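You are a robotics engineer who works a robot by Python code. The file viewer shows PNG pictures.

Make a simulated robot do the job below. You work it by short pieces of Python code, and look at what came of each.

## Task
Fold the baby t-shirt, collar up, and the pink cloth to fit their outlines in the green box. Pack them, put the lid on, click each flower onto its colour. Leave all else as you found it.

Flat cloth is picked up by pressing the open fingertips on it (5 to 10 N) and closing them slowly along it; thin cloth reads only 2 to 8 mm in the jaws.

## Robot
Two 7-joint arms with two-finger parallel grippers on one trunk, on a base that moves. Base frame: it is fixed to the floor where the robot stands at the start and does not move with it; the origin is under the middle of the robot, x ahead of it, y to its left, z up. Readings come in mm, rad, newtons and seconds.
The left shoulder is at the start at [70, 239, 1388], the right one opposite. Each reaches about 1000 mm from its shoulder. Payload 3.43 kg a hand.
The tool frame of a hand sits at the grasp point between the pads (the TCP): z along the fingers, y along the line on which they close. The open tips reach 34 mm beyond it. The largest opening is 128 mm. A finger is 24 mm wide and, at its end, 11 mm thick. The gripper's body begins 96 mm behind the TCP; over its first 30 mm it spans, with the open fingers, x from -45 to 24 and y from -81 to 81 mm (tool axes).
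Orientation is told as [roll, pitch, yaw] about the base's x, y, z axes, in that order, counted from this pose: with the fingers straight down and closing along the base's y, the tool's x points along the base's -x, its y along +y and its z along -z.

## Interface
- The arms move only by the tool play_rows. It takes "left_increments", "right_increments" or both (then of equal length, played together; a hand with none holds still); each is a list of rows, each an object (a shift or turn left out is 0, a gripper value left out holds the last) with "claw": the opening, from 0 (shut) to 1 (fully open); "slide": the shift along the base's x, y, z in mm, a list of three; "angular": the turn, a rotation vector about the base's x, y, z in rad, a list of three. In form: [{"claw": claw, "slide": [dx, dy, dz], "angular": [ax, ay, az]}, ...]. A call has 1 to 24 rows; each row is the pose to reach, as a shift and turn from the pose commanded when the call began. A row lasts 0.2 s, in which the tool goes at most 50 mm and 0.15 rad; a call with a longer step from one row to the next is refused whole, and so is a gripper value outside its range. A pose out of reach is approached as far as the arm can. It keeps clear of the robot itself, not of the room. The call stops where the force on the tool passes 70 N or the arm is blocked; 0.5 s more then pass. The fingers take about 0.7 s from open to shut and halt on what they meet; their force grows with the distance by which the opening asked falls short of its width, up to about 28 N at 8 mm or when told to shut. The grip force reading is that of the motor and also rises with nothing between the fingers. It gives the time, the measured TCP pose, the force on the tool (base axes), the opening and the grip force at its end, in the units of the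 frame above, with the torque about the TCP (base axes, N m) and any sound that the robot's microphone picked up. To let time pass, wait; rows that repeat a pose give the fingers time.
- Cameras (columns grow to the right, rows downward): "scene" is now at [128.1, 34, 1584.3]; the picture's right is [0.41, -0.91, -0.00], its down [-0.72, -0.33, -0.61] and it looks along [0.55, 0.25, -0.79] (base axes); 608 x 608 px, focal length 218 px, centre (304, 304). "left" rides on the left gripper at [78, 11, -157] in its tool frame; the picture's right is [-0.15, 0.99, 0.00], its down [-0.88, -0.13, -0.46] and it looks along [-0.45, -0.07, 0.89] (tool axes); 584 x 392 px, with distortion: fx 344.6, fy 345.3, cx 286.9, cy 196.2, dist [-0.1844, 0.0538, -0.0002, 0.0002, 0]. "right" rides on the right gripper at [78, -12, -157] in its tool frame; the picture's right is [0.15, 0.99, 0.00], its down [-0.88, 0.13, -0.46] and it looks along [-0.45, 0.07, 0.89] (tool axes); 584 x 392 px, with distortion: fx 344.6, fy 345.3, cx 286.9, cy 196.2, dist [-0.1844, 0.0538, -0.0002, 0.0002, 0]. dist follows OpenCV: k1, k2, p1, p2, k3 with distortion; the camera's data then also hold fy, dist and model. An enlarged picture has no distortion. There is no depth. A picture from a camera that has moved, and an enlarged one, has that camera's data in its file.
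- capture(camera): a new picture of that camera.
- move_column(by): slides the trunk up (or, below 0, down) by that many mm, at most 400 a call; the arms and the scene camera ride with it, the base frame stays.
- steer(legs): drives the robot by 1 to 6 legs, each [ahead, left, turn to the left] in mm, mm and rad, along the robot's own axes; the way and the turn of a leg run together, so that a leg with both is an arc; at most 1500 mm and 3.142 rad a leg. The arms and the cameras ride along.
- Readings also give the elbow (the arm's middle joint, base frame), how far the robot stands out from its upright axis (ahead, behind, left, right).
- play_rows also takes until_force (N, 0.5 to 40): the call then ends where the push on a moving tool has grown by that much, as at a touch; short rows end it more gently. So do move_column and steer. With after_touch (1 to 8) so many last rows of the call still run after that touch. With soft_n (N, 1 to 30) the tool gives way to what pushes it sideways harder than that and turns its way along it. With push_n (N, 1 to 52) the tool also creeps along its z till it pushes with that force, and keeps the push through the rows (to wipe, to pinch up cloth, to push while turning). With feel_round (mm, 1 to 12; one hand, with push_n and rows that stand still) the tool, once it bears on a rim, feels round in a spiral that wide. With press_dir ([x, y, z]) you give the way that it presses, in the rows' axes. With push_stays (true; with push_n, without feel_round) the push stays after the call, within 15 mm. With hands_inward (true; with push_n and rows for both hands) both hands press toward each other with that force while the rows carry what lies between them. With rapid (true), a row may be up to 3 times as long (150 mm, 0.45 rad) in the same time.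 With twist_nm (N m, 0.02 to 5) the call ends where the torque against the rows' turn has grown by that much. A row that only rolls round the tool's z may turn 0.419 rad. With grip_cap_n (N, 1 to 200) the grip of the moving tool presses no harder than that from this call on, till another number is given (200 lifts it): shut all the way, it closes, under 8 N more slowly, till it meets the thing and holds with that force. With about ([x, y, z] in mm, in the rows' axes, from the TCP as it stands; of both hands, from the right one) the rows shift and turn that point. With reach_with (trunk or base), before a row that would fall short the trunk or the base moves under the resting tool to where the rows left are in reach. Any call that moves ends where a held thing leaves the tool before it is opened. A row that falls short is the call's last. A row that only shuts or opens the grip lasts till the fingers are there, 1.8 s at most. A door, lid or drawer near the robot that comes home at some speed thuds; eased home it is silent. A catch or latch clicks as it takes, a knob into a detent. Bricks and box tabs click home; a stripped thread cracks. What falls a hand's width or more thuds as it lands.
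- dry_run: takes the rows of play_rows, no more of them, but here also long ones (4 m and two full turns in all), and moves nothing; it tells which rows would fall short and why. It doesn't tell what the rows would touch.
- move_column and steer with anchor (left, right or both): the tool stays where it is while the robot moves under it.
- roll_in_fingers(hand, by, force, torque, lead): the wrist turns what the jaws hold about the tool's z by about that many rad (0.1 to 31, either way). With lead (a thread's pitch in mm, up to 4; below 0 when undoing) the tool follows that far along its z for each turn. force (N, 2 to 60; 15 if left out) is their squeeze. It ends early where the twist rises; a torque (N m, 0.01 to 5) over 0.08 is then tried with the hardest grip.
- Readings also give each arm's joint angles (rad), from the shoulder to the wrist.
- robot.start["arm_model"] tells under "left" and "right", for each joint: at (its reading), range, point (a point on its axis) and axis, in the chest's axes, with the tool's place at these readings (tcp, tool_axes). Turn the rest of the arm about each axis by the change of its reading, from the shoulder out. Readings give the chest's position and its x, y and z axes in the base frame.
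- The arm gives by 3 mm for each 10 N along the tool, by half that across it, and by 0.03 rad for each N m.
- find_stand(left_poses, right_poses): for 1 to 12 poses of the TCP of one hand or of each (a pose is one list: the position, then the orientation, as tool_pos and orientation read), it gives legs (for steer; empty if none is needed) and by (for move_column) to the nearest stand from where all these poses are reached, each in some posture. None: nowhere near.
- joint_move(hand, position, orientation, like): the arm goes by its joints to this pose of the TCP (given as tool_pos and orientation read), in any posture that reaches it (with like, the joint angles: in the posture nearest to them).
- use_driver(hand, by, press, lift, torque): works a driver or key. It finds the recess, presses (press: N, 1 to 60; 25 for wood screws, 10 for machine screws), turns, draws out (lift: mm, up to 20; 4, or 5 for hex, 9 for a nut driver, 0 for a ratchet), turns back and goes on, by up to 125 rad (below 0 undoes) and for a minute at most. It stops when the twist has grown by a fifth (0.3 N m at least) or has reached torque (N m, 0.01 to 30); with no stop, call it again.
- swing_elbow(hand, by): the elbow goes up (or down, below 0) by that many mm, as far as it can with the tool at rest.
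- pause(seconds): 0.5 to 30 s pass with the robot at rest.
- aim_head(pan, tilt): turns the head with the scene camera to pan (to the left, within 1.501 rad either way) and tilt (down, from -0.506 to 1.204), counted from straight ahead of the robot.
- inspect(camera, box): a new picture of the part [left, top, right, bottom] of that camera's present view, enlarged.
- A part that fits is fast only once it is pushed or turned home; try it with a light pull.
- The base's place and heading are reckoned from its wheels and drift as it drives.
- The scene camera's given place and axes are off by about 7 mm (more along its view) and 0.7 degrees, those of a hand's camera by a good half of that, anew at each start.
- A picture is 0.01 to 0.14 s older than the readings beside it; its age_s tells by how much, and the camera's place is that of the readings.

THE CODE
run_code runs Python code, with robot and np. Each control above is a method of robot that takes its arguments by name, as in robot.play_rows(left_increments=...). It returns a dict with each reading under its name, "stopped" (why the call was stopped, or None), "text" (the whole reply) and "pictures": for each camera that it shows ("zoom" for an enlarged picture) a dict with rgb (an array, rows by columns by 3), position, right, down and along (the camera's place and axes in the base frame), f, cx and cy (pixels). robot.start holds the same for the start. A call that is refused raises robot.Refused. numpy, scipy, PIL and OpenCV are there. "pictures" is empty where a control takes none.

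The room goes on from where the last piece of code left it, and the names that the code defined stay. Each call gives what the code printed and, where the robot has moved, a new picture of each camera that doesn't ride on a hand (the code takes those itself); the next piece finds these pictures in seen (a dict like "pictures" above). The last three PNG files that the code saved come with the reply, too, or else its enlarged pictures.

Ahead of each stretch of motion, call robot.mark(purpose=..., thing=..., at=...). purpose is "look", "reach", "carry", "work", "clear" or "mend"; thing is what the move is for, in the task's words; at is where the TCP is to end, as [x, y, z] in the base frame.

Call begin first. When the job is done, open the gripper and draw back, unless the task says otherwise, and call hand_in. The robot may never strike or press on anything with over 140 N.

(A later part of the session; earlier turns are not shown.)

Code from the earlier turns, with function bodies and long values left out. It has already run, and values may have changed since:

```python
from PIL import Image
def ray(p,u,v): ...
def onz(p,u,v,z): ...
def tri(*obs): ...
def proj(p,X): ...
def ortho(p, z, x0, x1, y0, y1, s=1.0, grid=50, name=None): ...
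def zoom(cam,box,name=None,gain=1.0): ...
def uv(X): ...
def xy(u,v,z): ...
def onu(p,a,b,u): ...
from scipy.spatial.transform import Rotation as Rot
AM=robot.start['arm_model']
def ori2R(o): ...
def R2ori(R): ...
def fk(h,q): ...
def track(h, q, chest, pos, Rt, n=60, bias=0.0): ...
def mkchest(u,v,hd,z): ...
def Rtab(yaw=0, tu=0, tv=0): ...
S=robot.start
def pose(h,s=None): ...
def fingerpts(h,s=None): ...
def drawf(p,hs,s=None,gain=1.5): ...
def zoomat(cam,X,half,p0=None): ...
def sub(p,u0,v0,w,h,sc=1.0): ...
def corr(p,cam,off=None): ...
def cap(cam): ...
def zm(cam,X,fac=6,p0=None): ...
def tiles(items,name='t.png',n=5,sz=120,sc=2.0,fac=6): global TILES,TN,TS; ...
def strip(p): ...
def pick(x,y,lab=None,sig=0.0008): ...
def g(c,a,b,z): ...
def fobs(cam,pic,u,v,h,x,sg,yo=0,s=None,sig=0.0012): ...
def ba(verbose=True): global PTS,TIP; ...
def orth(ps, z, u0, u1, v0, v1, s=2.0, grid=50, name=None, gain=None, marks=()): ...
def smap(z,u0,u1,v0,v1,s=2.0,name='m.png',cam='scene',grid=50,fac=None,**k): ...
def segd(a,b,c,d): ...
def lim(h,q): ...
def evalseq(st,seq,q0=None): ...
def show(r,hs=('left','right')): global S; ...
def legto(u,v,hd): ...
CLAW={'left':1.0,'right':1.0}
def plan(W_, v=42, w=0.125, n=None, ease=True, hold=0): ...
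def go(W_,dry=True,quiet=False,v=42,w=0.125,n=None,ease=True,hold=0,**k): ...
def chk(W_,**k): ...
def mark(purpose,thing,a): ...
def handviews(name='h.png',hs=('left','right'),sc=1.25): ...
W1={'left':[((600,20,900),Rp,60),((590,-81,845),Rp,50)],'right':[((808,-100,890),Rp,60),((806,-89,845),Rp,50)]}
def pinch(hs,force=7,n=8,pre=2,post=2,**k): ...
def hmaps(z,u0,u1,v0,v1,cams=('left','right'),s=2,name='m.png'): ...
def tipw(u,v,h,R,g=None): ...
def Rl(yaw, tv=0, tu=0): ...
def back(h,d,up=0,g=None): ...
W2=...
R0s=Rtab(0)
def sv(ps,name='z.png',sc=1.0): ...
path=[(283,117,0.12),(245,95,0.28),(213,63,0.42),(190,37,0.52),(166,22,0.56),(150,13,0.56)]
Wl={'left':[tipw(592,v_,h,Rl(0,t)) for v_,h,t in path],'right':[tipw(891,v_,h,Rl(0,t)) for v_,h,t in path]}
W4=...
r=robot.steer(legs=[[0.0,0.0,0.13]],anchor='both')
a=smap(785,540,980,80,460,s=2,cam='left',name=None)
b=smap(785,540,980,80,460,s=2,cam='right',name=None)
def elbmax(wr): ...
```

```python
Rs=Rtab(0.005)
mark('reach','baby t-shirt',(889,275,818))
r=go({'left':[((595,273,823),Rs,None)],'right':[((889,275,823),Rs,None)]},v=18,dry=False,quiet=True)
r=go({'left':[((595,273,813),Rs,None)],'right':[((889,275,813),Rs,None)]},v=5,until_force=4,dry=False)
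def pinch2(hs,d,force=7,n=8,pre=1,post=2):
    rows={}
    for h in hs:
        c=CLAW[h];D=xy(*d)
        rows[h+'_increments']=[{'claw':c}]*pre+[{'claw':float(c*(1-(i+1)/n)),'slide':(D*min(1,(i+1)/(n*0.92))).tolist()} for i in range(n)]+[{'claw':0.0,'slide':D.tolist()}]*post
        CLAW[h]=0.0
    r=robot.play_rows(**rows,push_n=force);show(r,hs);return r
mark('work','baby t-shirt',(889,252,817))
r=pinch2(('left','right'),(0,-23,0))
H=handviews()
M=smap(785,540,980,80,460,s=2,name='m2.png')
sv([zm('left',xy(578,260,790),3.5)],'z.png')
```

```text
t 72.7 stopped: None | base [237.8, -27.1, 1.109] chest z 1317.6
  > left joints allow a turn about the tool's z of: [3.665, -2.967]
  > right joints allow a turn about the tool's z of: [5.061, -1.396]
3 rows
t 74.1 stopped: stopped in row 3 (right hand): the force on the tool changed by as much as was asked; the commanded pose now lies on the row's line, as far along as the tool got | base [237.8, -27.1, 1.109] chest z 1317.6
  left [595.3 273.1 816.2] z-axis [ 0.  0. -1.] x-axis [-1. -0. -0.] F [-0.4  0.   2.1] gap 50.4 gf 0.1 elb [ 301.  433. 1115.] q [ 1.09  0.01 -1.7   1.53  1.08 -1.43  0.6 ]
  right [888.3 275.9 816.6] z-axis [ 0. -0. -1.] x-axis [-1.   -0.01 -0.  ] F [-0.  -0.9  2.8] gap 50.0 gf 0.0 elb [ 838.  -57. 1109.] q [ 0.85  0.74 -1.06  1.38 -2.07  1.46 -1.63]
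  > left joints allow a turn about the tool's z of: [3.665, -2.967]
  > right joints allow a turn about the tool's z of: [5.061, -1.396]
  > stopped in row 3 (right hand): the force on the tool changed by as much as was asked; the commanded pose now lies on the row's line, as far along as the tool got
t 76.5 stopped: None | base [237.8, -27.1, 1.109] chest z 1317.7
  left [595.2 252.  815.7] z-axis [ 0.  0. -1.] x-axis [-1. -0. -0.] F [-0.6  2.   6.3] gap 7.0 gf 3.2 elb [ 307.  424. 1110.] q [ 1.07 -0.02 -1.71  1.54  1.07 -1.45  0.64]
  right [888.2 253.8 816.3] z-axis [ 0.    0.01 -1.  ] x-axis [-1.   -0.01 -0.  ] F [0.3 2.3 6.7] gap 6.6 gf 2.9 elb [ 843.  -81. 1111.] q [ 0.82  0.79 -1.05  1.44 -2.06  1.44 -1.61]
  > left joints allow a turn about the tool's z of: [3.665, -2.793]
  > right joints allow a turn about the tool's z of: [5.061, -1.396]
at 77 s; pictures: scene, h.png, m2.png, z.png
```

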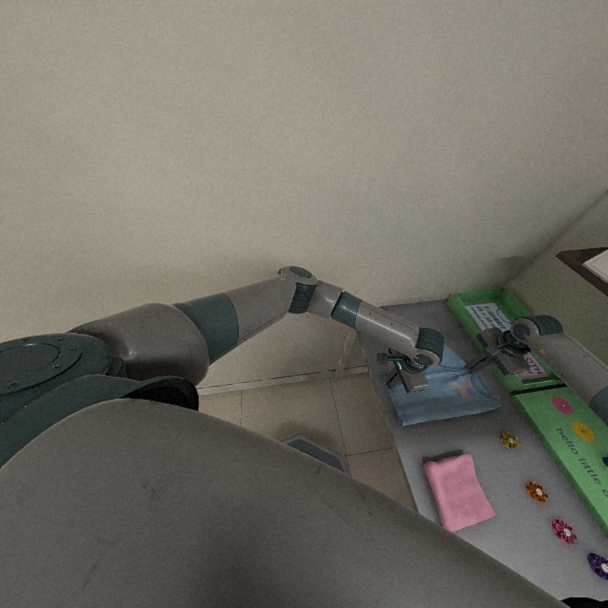

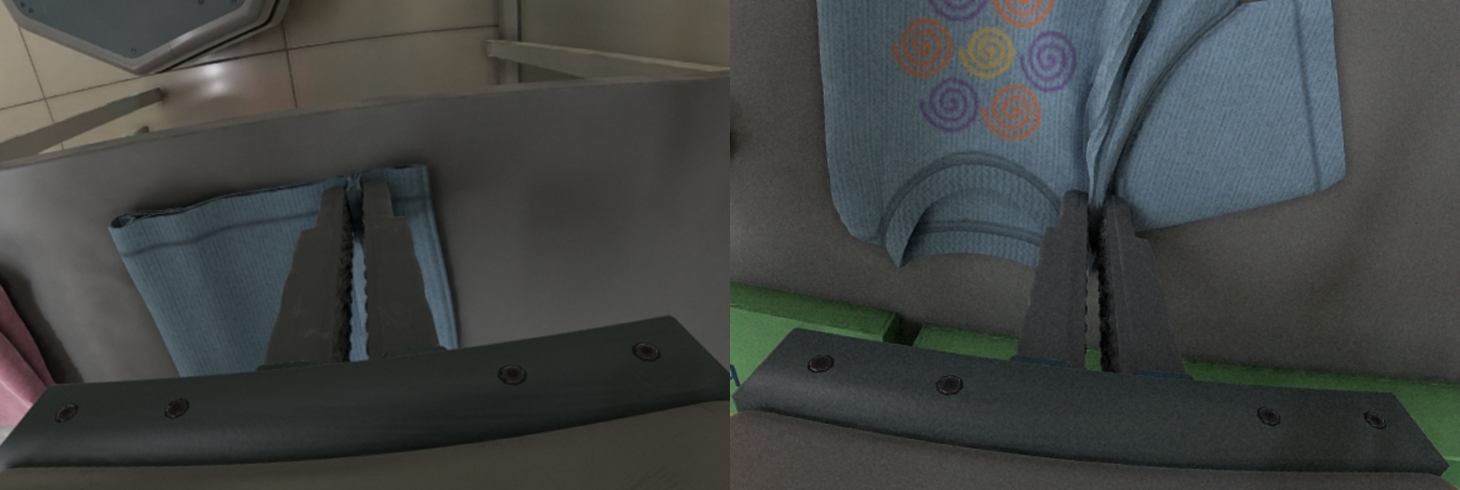

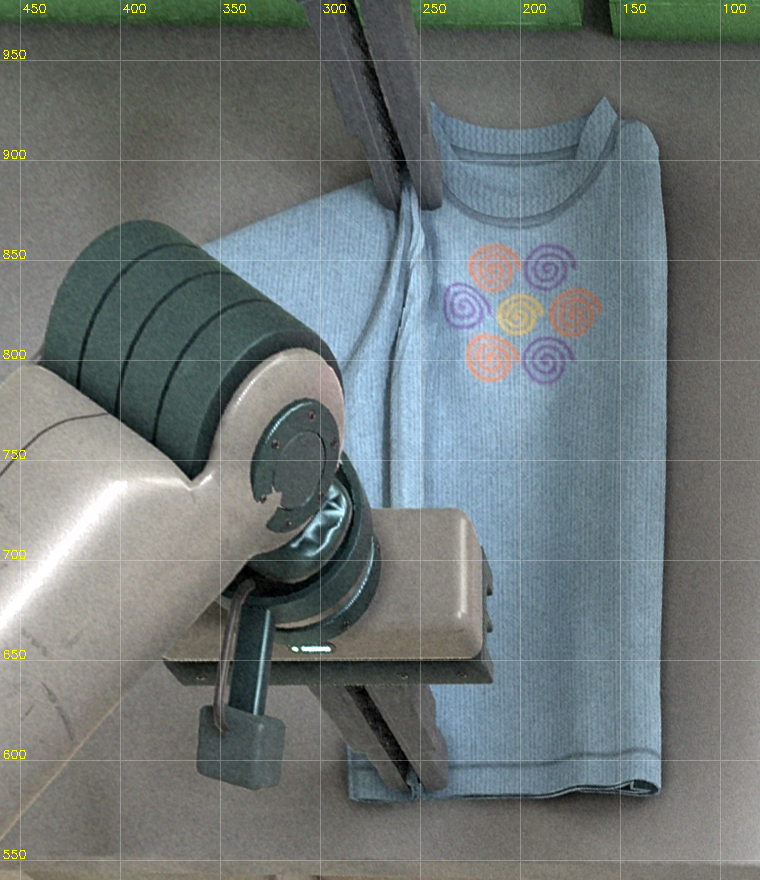

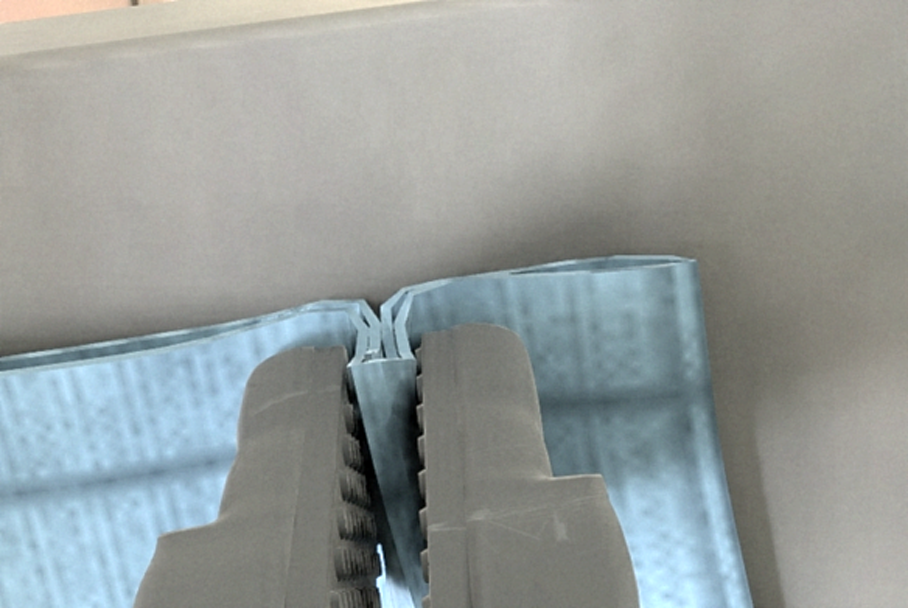

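```python
path=[(246,22,0),(216,58,0.0),(180,96,0.0),(143,131,0.0)]
Wl={'left':[tipw(594.5,v_-0.5,h,Rl(0.005,t)) for v_,h,t in path],'right':[tipw(889,v_+0.5,h,Rl(0.005,t)) for v_,h,t in path]}
chk(Wl,v=20)
mark('work','baby t-shirt',Wl['right'][-1][0])
r=go(Wl,v=20)
H=handviews()
sv([zm('left',xy(580,160,850),2.5),zm('scene',xy(745,180,830),4)],'z.png')
sv([zm('right',xy(840,160,850),1.8)],'z2.png',1.2)
```

```text
10 rows every row is in reach
10 rows
t 79.0 stopped: None | base [237.8, -27.1, 1.109] chest z 1317.7
  left [594.7 141.4 941.9] z-axis [-0.01 -0.   -1.  ] x-axis [-1.   -0.01  0.01] F [-0.1 -0.2 -0.4] gap 3.8 gf 27.9 elb [ 370.  393. 1154.] q [ 1.17 -0.18 -1.61  1.77  1.19 -1.69  0.95]
  right [889.8 141.9 941.7] z-axis [-0.   -0.01 -1.  ] x-axis [-1.  0.  0.] F [-1.  -0.2  0.7] gap 4.5 gf 27.8 elb [ 875. -195. 1190.] q [ 0.83  1.12 -0.96  1.86 -1.88  1.58 -1.51]
  > left joints allow a turn about the tool's z of: [4.014, -2.269]
  > right joints allow a turn about the tool's z of: [4.712, -1.396]
at 79 s; pictures: scene, h.png, z.png, z2.png
```

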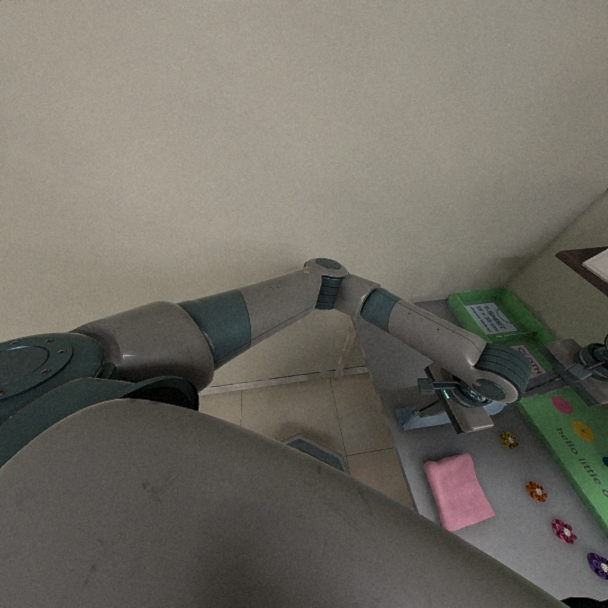

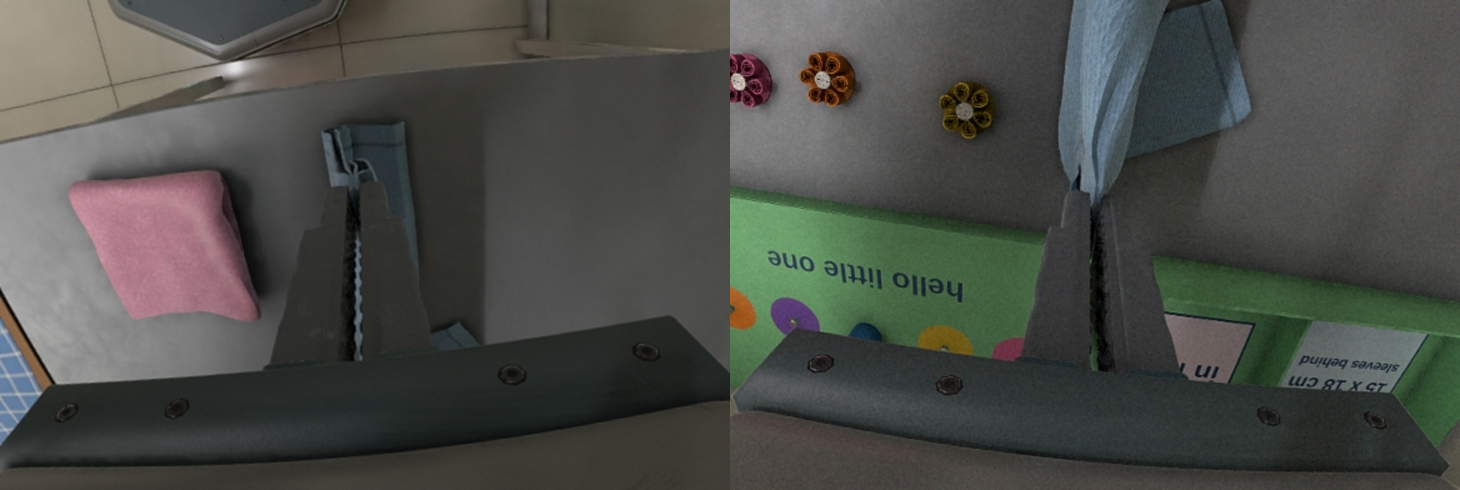

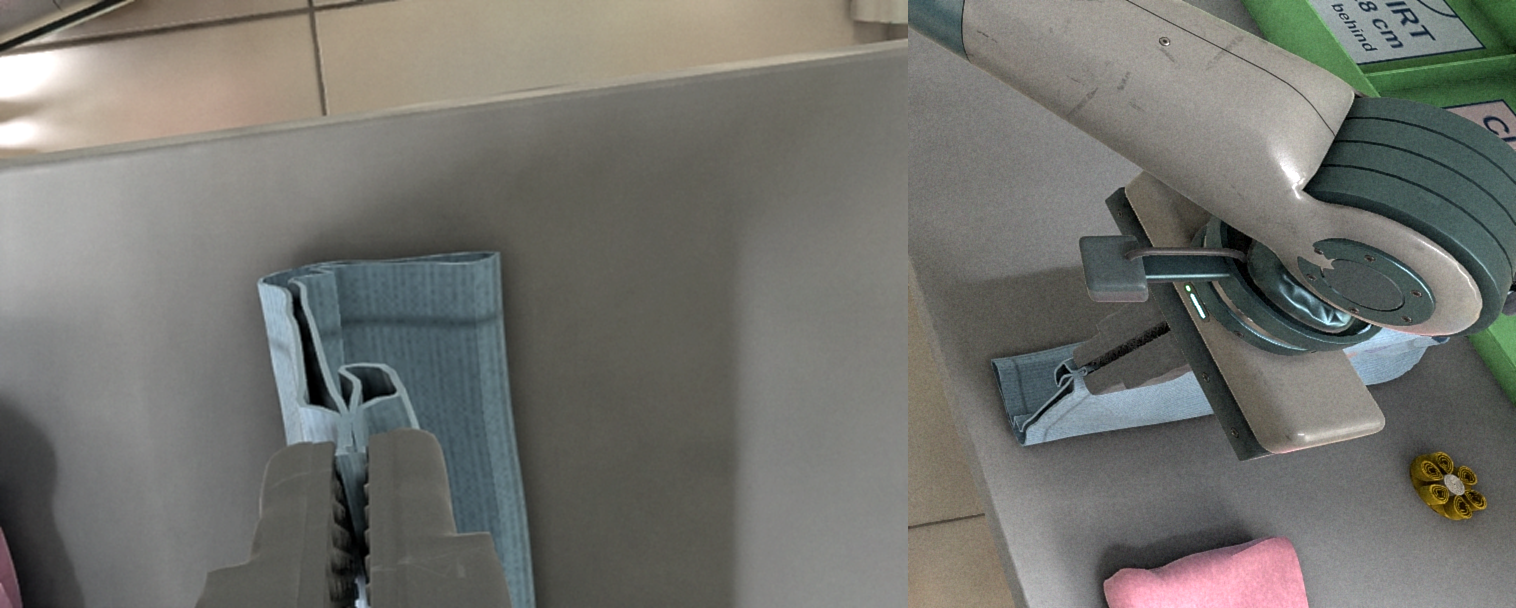

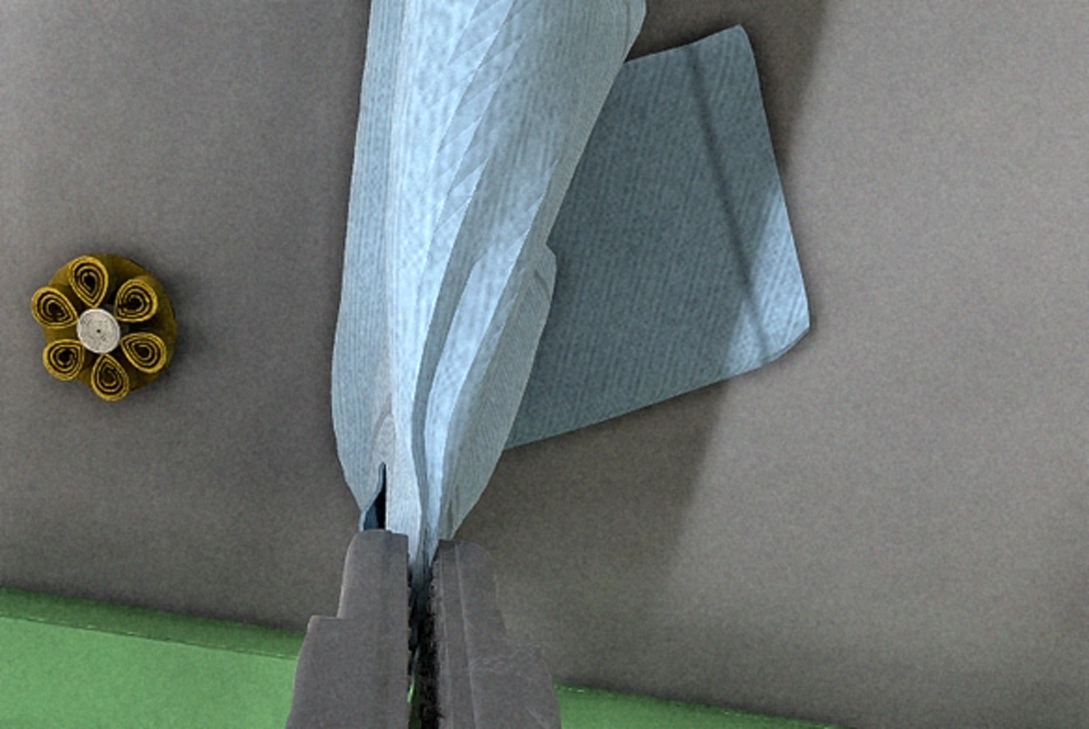

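```python
z=zm('right',xy(840,160,850),1.8);k=z['rgb'].shape[0]/729.
print('first sleeve tip',uv(onz(z,808*k,330*k,783)),'corner',uv(onz(z,742*k,26*k,783)))
for zz_ in (785,795,805,820): print(zz_,uv(onz(z,549*k,249*k,zz_)),uv(onz(z,645*k,15*k,zz_)))
zl=zm('left',xy(580,160,850),2.5);k=zl['rgb'].shape[0]/608
print('flap edge',uv(onz(zl,500*k,253*k,783)),'fold',uv(onz(zl,260*k,282*k,790)))
sv([zm('right',xy(830,165,800),4)],'z2.png',1.2)
```

```text
first sleeve tip [840.89 251.66 783.  ] corner [769.62 210.38 783.  ]
785 [830.12 171.47 785.  ] [771.13 184.36 785.  ]
795 [829.51 170.17 795.  ] [772.41 182.65 795.  ]
805 [828.91 168.87 805.  ] [773.68 180.94 805.  ]
820 [828.   166.92 820.  ] [775.6  178.37 820.  ]
flap edge [581.34 177.05 783.  ] fold [578.73 118.09 790.  ]
at 79 s; pictures: z2.png
```

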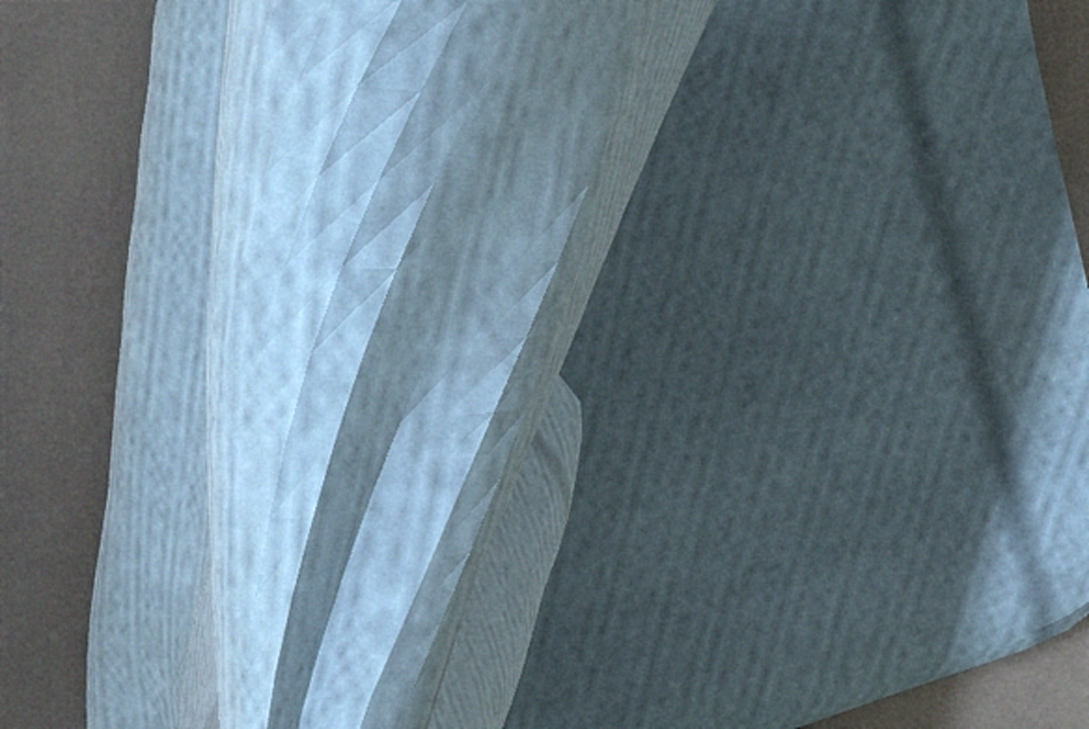

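```python
path=[(113,127,-0.2),(116,113,-0.28),(141,103,-0.34),(168,82,-0.42),(192,55,-0.5),(208,36,-0.55),(228,22,-0.56),(242,13,-0.56)]
Wl={'left':[tipw(594,v_+0.5,h,Rl(0,t)) for v_,h,t in path],'right':[tipw(890,v_-0.5,h,Rl(0,t)) for v_,h,t in path]}
chk(Wl,v=16,w=0.08)
mark('work','baby t-shirt',Wl['right'][-1][0])
r=go(Wl,v=16,w=0.08)
H=handviews()
M=smap(785,540,980,40,420,s=2,name='m2.png')
sv([zm('left',xy(578,215,790),2.5)],'z.png')
```

```text
16 rows every row is in reach
16 rows
t 83.4 stopped: None | base [237.8, -27.1, 1.109] chest z 1317.6
  left [594.1 260.4 821.4] z-axis [ 0.01 -0.53 -0.85] x-axis [-1. -0. -0.] F [-1.6 -0.6  0.5] gap 3.8 gf 28.7 elb [ 256.  427. 1066.] q [ 0.93  0.09 -1.4   1.32  1.49 -1.39  0.14]
  right [889.2 260.  821.6] z-axis [ 0.   -0.53 -0.85] x-axis [-1. -0. -0.] F [-0.9  1.1  0.1] gap 4.5 gf 28.3 elb [ 807.   78. 1149.] q [ 1.12  0.48 -1.5   0.88 -1.89  1.77 -1.72]
  > left joints allow a turn about the tool's z of: [3.142, -2.793]
  > right joints allow a turn about the tool's z of: [4.887, -1.222]
at 83 s; pictures: scene, h.png, m2.png, z.png
```

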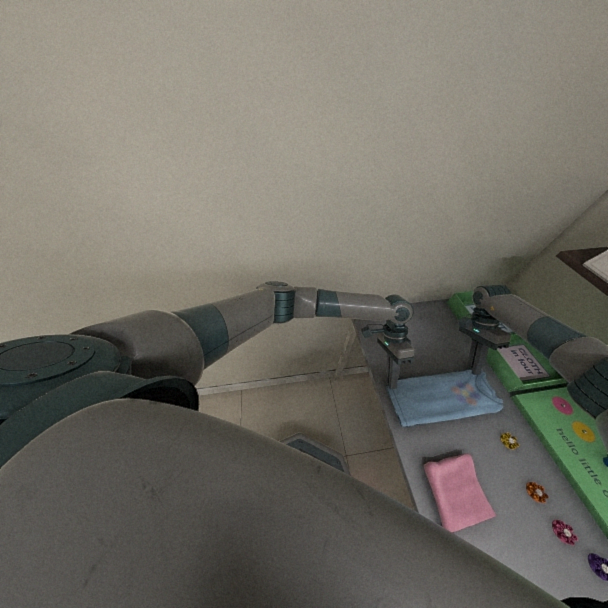

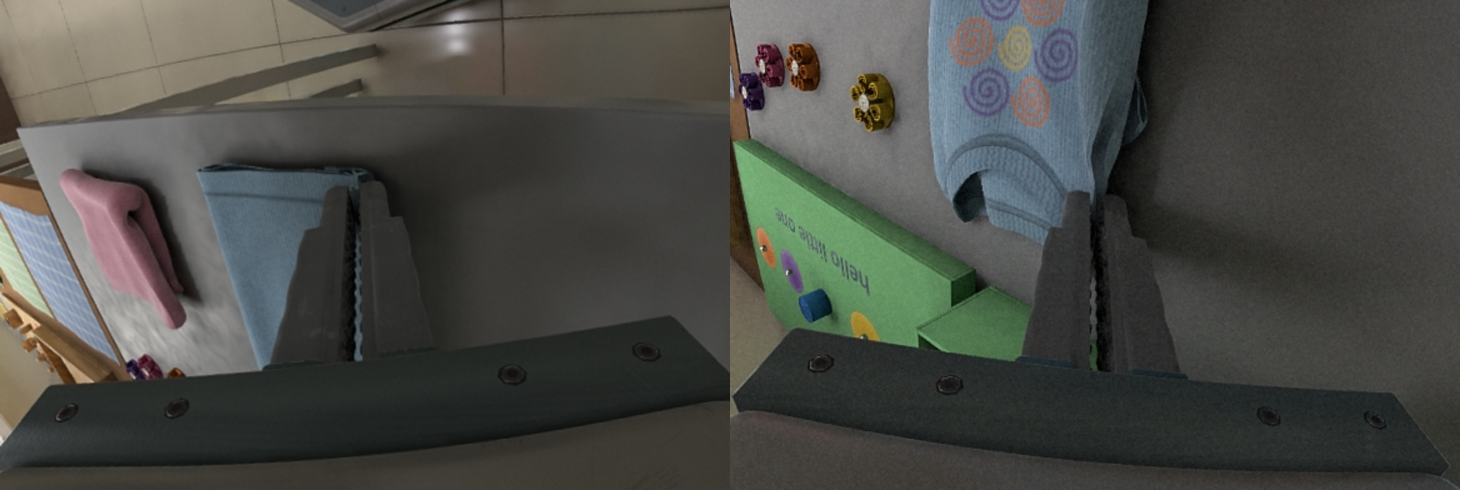

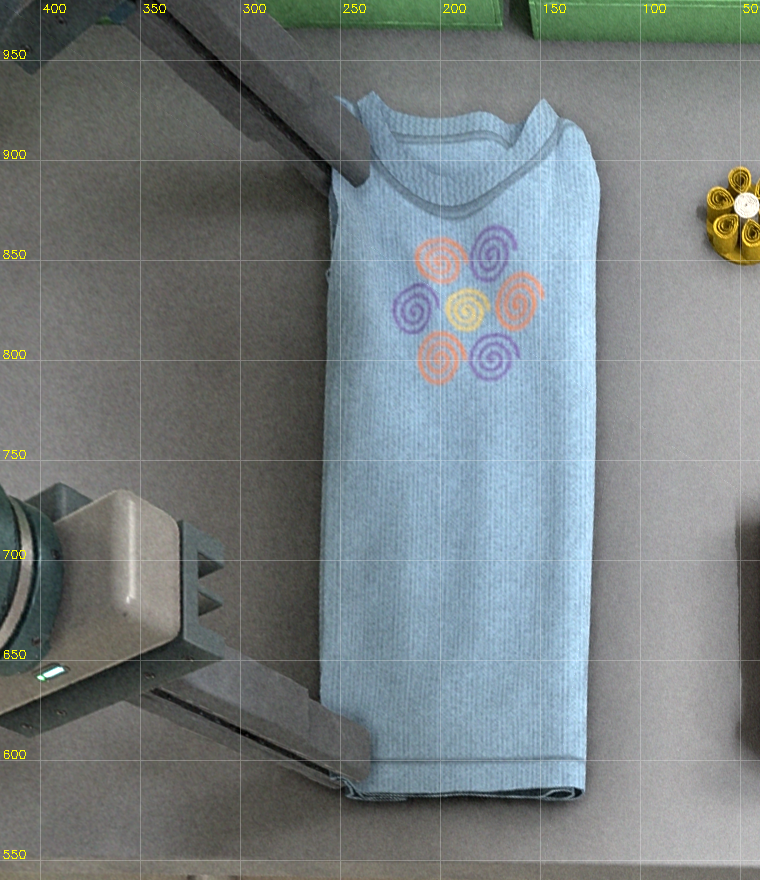

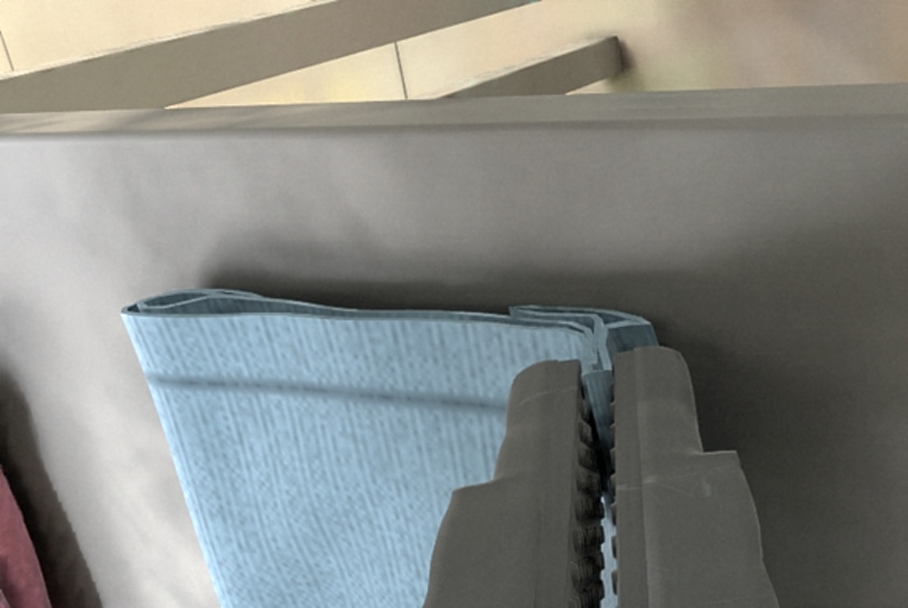

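```python
def rel(h,du=0,dv=0,dz=0,d=0,g=None,R=None):
    p,Rr=pose(h);return (uv(p+xy(du,dv,dz)-d*Rr[:,2]),R,g)
mark('work','baby t-shirt',rel('right',0,7)[0])
r=go({h:[rel(h,0,7,0)] for h in ('left','right')},v=5,n=2,ease=False,dry=False,quiet=True)
mark('clear','baby t-shirt',back('right',34,5)[0])
r=go({h:[back(h,0,1.5,18),back(h,2,2,20),back(h,30,8,24)] for h in ('left','right')},v=14,n=6,ease=False)
M=smap(788,540,980,40,420,s=2,name='m2.png')
H=handviews()
sv([zm('left',xy(578,215,790),2.5),zm('right',xy(860,215,790),2)],'z.png',0.8)
```

```text
t 84.5 stopped: None | base [237.8, -27.1, 1.109] chest z 1317.6
  > left joints allow a turn about the tool's z of: [2.967, -2.793]
  > right joints allow a turn about the tool's z of: [4.887, -1.222]
6 rows
t 86.2 stopped: None | base [237.8, -27.1, 1.109] chest z 1317.6
  left [593.1 283.  854.6] z-axis [ 0.   -0.53 -0.85] x-axis [-1. -0. -0.] F [-2.  -0.3  0.8] gap 24.1 gf 0.0 elb [ 254.  442. 1083.] q [ 0.98  0.11 -1.37  1.35  1.52 -1.45  0.15]
  right [889.8 283.5 855.1] z-axis [ 0.   -0.53 -0.85] x-axis [-1. -0.  0.] F [-0.9  0.5  0.1] gap 23.4 gf 0.1 elb [ 803.   95. 1166.] q [ 1.18  0.45 -1.49  0.84 -1.87  1.82 -1.73]
  > left joints allow a turn about the tool's z of: [3.142, -2.793]
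  > right joints allow a turn about the tool's z of: [4.887, -1.222]
at 86 s; pictures: scene, m2.png, h.png, z.png
```

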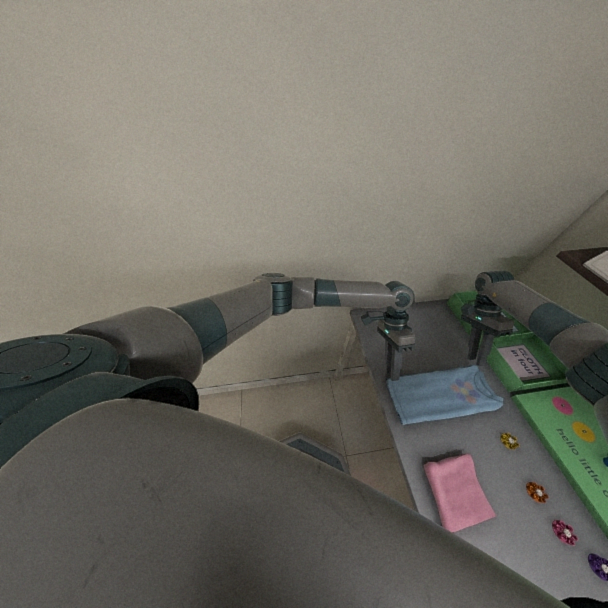

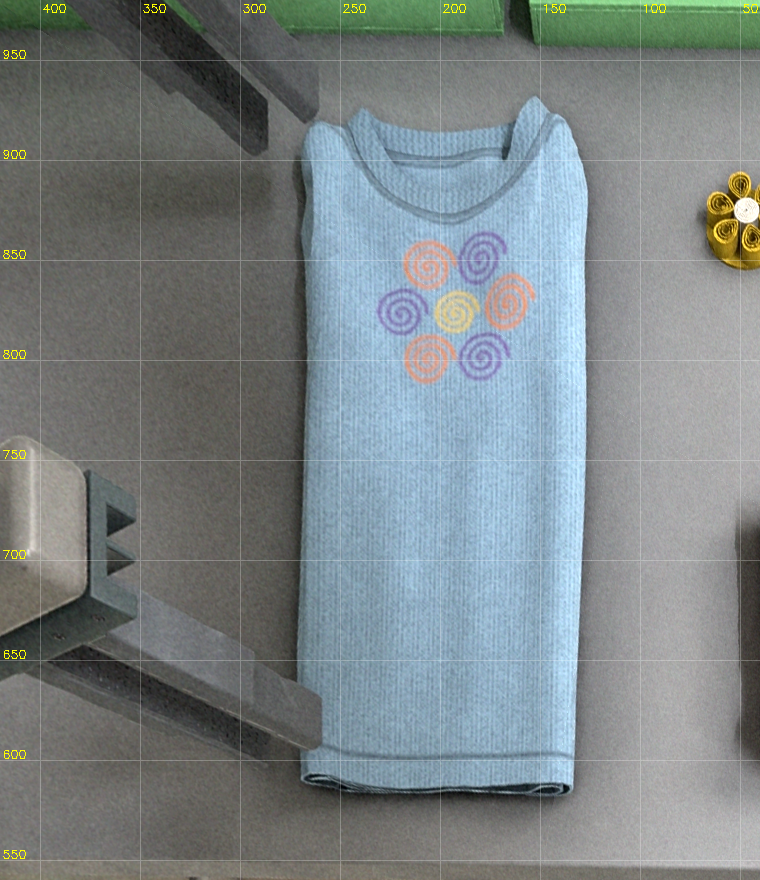

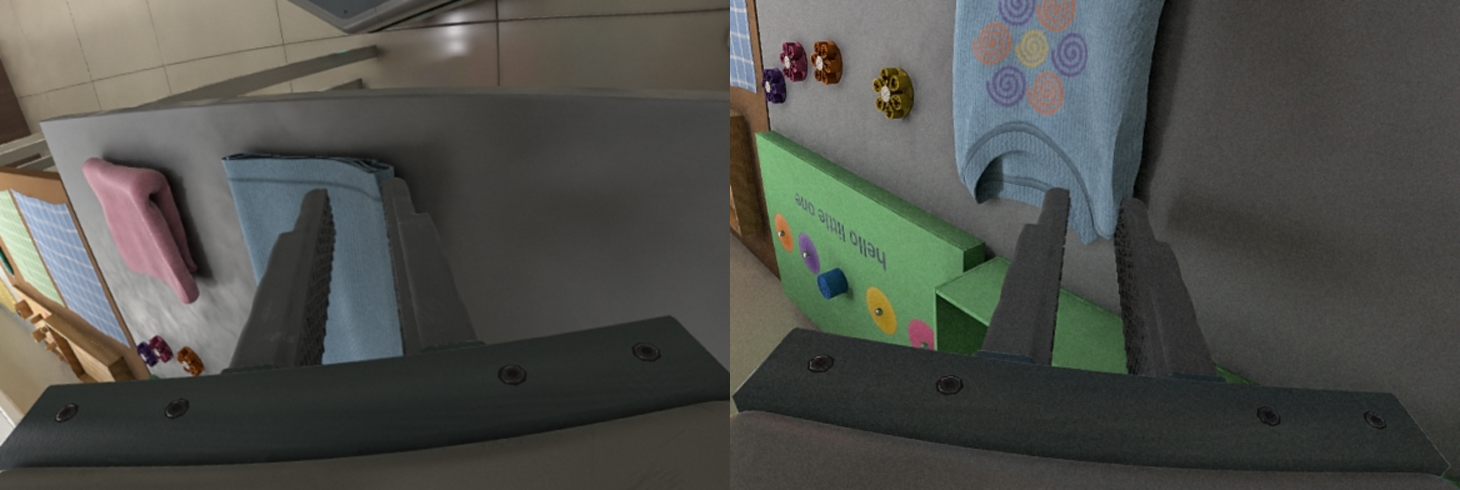

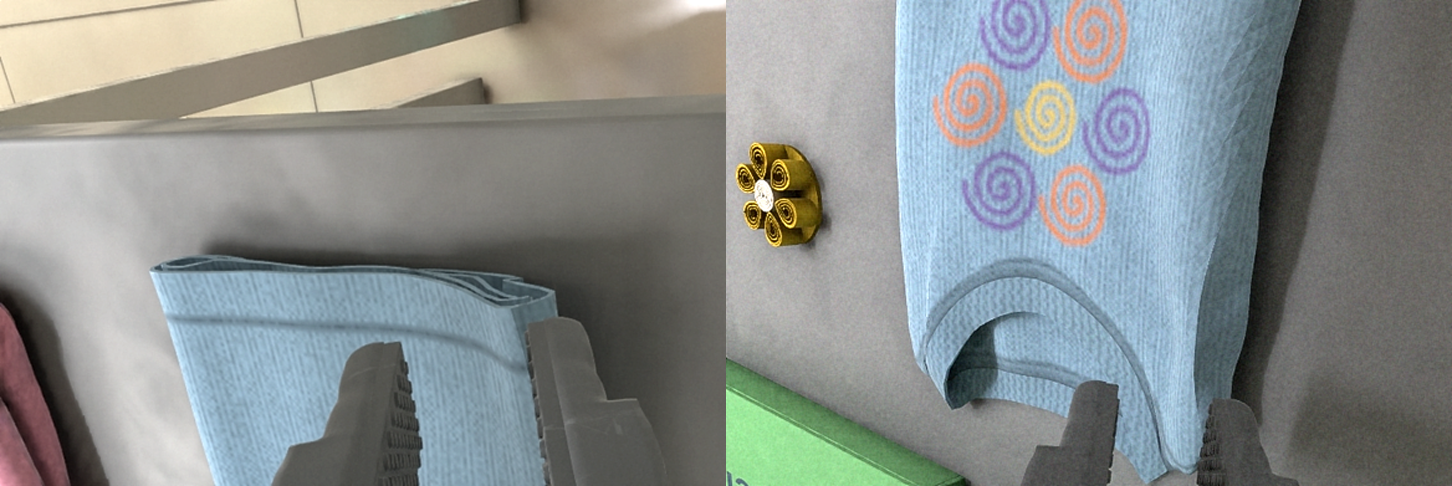

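```python
qn={h:np.array(S[h+'_joint angles']) for h in ('left','right')}
def tp(u,v,h,yaw,tu,tv=0):
    a=tipw(u,v,h,Rtab(yaw,tu,tv))[0];return (*a,yaw,tu,tv)
Y=-np.pi/2
seq=[('mid',None,(800,220,880,-0.8,0,0)),('pinch',None,(751,200,820,Y,0,0)),('lift',None,tp(760,200,160,Y,0.1)),('over',None,tp(900,380,215,Y,0.8)),('rim',None,tp(990,446,215,Y,1.0)),('in',None,tp(1080,446,170,Y,1.1)),
('far',None,tp(1165,446,140,Y,1.05)),('mid',None,tp(1085,446,75,Y,0.75)),('end',None,tp(1025,446,18,Y,0.35)),('out',None,tp(995,446,100,Y,0.35)),
('via',None,(800,200,920,Y,0.2,0)),('pink',None,(620,-25,820,Y,0,0)),('lift',None,(700,0,950,Y,0.3,0)),('rim',None,tp(990,259,180,Y,0.9)),('far',None,tp(1145,259,105,Y,1.0)),('end',None,tp(1045,259,18,Y,0.5)),
('via',None,(950,100,930,-0.7,0.7,0)),('knob',None,(1078,-30,830,0,0.75,0)),('lidup',None,(1078,362,910,0,0.75,0)),('fl',None,(890,-190,815,0,0.6,0)),('fl2',None,(1078,512,880,0,0.7,0.3))]
for st in [(275,-15,0.99,1318),(265,-35,1.2,1340)]:
    evalseq(st,seq,qn)
```

```text
stand (275, -15, 0.99, 1318)
   mid      r e0/0.00 lim(4, 0.5) elb[ 910.  -97. 1158.] d 0
   pinch    r e0/0.00 lim(4, 0.46) elb[ 885. -107. 1106.] d 0
   lift     r e0/0.00 lim(6, 0.21) elb[ 912.  -83. 1163.] d 0
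   over     r e0/0.00 lim(6, 0.0) elb[ 880.   90. 1193.] d 0
   rim      r e0/0.00 lim(5, 0.12) elb[ 861.  128. 1202.] d 0
   in       r e0/0.00 lim(5, 0.0) elb[ 855.  126. 1182.] d 0
   far      r e0/0.00 lim(5, 0.05) elb[ 841.  143. 1175.] d 0
   mid      r e0/0.00 lim(5, 0.28) elb[ 843.  131. 1162.] d 0
   end      r e0/0.00 lim(5, 0.62) elb[ 833.  138. 1150.] d 0
   out      r e0/0.00 lim(6, 0.56) elb[ 864.  114. 1184.] d 0
   via      r e0/0.00 lim(4, 0.32) elb[ 916.  -95. 1174.] d 0
   pink     r e26/0.06 lim(4, 0.0) elb[ 875. -234. 1137.] d 0
   lift     r e118/0.34 lim(4, 0.0) elb[ 901. -225. 1194.] d 0
   rim      r e0/0.00 lim(5, 0.09) elb[ 915.  -46. 1178.] d 0
   far      r e0/0.00 lim(5, 0.0) elb[ 917.  -43. 1184.] d 0
   end      r e0/0.00 lim(5, 0.46) elb[ 914.  -49. 1175.] d 0
   via      r e0/0.00 lim(5, 0.21) elb[ 926. -181. 1248.] d 0
   knob     r e10/0.05 lim(5, 0.0) elb[ 907. -250. 1259.] d 0
   lidup    r e0/0.00 lim(5, 0.44) elb[ 904.   57. 1228.] d 0
   fl       r e96/0.44 lim(5, 0.0) elb[ 865. -335. 1298.] d 0
   fl2      r e0/0.00 lim(5, 0.51) elb[ 846.  149. 1197.] d 0
stand (265, -35, 1.2, 1340)
   mid      r e0/0.00 lim(4, 0.47) elb[ 924.  -78. 1217.] d 0
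   pinch    r e0/0.00 lim(4, 0.44) elb[ 907.  -77. 1171.] d 0
   lift     r e0/0.00 lim(4, 0.17) elb[ 927.  -76. 1230.] d 0
   over     r e0/0.00 lim(6, 0.0) elb[ 889.   96. 1205.] d 0
   rim      r e0/0.00 lim(5, 0.08) elb[ 872.  133. 1209.] d 0
   in       r e0/0.00 lim(5, 0.0) elb[ 868.  133. 1199.] d 0
   far      r e0/0.00 lim(5, 0.05) elb[ 859.  145. 1192.] d 0
   mid      r e0/0.00 lim(5, 0.29) elb[ 859.  136. 1180.] d 0
   end      r e0/0.00 lim(5, 0.66) elb[ 852.  139. 1169.] d 0
   out      r e0/0.00 lim(6, 0.6) elb[ 880.  116. 1205.] d 0
   via      r e0/0.00 lim(4, 0.28) elb[ 928.  -78. 1233.] d 0
   pink     r e7/0.02 lim(4, 0.0) elb[ 899. -167. 1185.] d 0
   lift     r e132/0.33 lim(4, 0.0) elb[ 920. -180. 1271.] d 0
   rim      r e0/0.00 lim(5, 0.09) elb[ 920.  -38. 1208.] d 0
   far      r e1/0.01 lim(5, 0.0) elb[ 921.  -27. 1212.] d 0
   end      r e0/0.00 lim(5, 0.45) elb[ 920.  -31. 1209.] d 0
   via      r e0/0.00 lim(5, 0.15) elb[ 929. -156. 1289.] d 0
   knob     r e27/0.14 lim(5, 0.0) elb[ 920. -192. 1300.] d 0
   lidup    r e0/0.00 lim(5, 0.35) elb[ 910.   56. 1227.] d 0
   fl       r e127/0.57 lim(5, 0.0) elb[ 910. -223. 1316.] d 0
   fl2      r e0/0.00 lim(5, 0.36) elb[ 861.  145. 1196.] d 0
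at 86 s; pictures: none, as the robot has not moved
```

```python
def chest_now():
    return np.array(S['chest position']),np.array(S['chest axes']).T
def sim(h,q,ch,ws,steps=6,wts=None):
    q=np.array(q,float);c,Rc=ch;p,R,_,_=fk(h,q);p=Rc@p+c;R=Rc@R;out=[]
    for a,R2,*_ in ws:
        p2=xy(*a);R2=R if R2 is None else R2;rv=Rot.from_matrix(R2@R.T).as_rotvec()
        for t in np.linspace(0,1,steps+1)[1:]:
            q,e1,e2,pts=track(h,q,ch,p+(p2-p)*t,Rot.from_rotvec(rv*t).as_matrix()@R)
        p,R=p2,R2;out.append((q.copy(),e1,e2,uv(pts[3]),uv(pts[5])))
    return out
ch1=(np.array([240.4,-27.4,1388]),Rot.from_euler('z',0.239).as_matrix())
def cmp(h,q0,ch,ws,qa):
    o=sim(h,q0,ch,ws)[-1];print(h,'pred',o[0],'act',np.array(qa),'elb pred',o[3].round(),'act',uv(ch[1]@fk(h,np.array(qa))[2][3]+ch[0]).round())
cmp('left',[0.39,0.79,-0.41,1.97,0.92,-1.9,0.6],ch1,W1['left'],[0.68,0.15,-1.51,1.86,0.69,-1.72,1.46])
cmp('right',[0.82,0.58,-1.03,1.77,-2.16,1.74,-2.18],ch1,W1['right'],[0.73,0.38,-1.11,1.56,-2.34,1.61,-2.])
cmp('left',[0.87,0.07,-1.55,1.97,0.9,-1.79,1.65],ch1,[((590,42,821),Rl(-0.015,-0.55))],[0.64,0.69,-1.48,1.97,0.96,-0.88,1.07])
cmp('right',[0.81,0.45,-1.07,1.73,-2.24,1.76,-1.94],ch1,[((807,38,821),Rl(-0.015,-0.55))],[0.95,-0.26,-1.53,0.65,-2.34,1.73,-1.99])
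cmp('left',[0.68,0.77,-1.45,2.07,1.,-0.93,1.09],ch1,W2['left'],[1.13,0.24,-1.82,1.75,1.07,-1.33,-0.05])
cmp('right',[1.,-0.28,-1.51,0.68,-2.31,1.8,-1.97],ch1,W2['right'],[0.86,0.81,-1.2,1.81,-2.08,1.51,-2.1])
cmp('left',[1.23,0.23,-1.74,1.7,1.2,-1.37,-0.17],ch1,[((594,-19,823.5),Rtab(Y-0.02,0.55))],[0.9,0.2,-2.12,2.04,0.16,-1.63,0.45])
ch2=chest_now()
cmp('left',[1.17,-0.18,-1.61,1.77,1.19,-1.69,0.95],ch2,[((594,260,821),Rl(0,-0.56))],[0.93,0.09,-1.4,1.32,1.49,-1.39,0.14])
cmp('right',[0.83,1.12,-0.96,1.86,-1.88,1.58,-1.51],ch2,[((889,260,821),Rl(0,-0.56))],[1.12,0.48,-1.5,0.88,-1.89,1.77,-1.72])
```

```text
left pred [ 0.42  0.09 -1.2   1.85  0.45 -1.89  1.16] act [ 0.68  0.15 -1.51  1.86  0.69 -1.72  1.46] elb pred [ 456.  219. 1002.] act [ 538.  254. 1058.]
right pred [ 0.73  0.36 -1.11  1.53 -2.34  1.6  -2.02] act [ 0.73  0.38 -1.11  1.56 -2.34  1.61 -2.  ] elb pred [ 628. -376. 1093.] act [ 627. -382. 1094.]
left pred [ 0.64  0.69 -1.49  1.96  0.97 -0.88  1.07] act [ 0.64  0.69 -1.48  1.97  0.96 -0.88  1.07] elb pred [ 454.  461. 1110.] act [ 453.  461. 1110.]
right pred [ 0.91 -0.28 -1.41  0.59 -2.48  1.73 -2.05] act [ 0.95 -0.26 -1.53  0.65 -2.34  1.73 -1.99] elb pred [ 631.  -98. 1148.] act [ 641. -105. 1155.]
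left pred [ 1.12  0.24 -1.82  1.74  1.07 -1.32 -0.07] act [ 1.13  0.24 -1.82  1.75  1.07 -1.33 -0.05] elb pred [ 640.  304. 1200.] act [ 640.  306. 1202.]
right pred [ 0.86  0.8  -1.19  1.79 -2.07  1.52 -2.12] act [ 0.86  0.81 -1.2   1.81 -2.08  1.51 -2.1 ] elb pred [ 611. -542. 1189.] act [ 611. -543. 1191.]
left pred [ 0.92  0.19 -2.13  2.03  0.18 -1.62  0.46] act [ 0.9   0.2  -2.12  2.04  0.16 -1.63  0.45] elb pred [ 591.  283. 1117.] act [ 586.  286. 1112.]
left pred [ 0.96  0.08 -1.44  1.3   1.52 -1.37  0.13] act [ 0.93  0.09 -1.4   1.32  1.49 -1.39  0.14] elb pred [ 263.  430. 1073.] act [ 257.  427. 1065.]
right pred [ 1.04  0.45 -1.26  0.84 -2.09  1.85 -1.77] act [ 1.12  0.48 -1.5   0.88 -1.89  1.77 -1.72] elb pred [ 795.   77. 1122.] act [ 809.   76. 1147.]
at 86 s; pictures: none, as the robot has not moved
```

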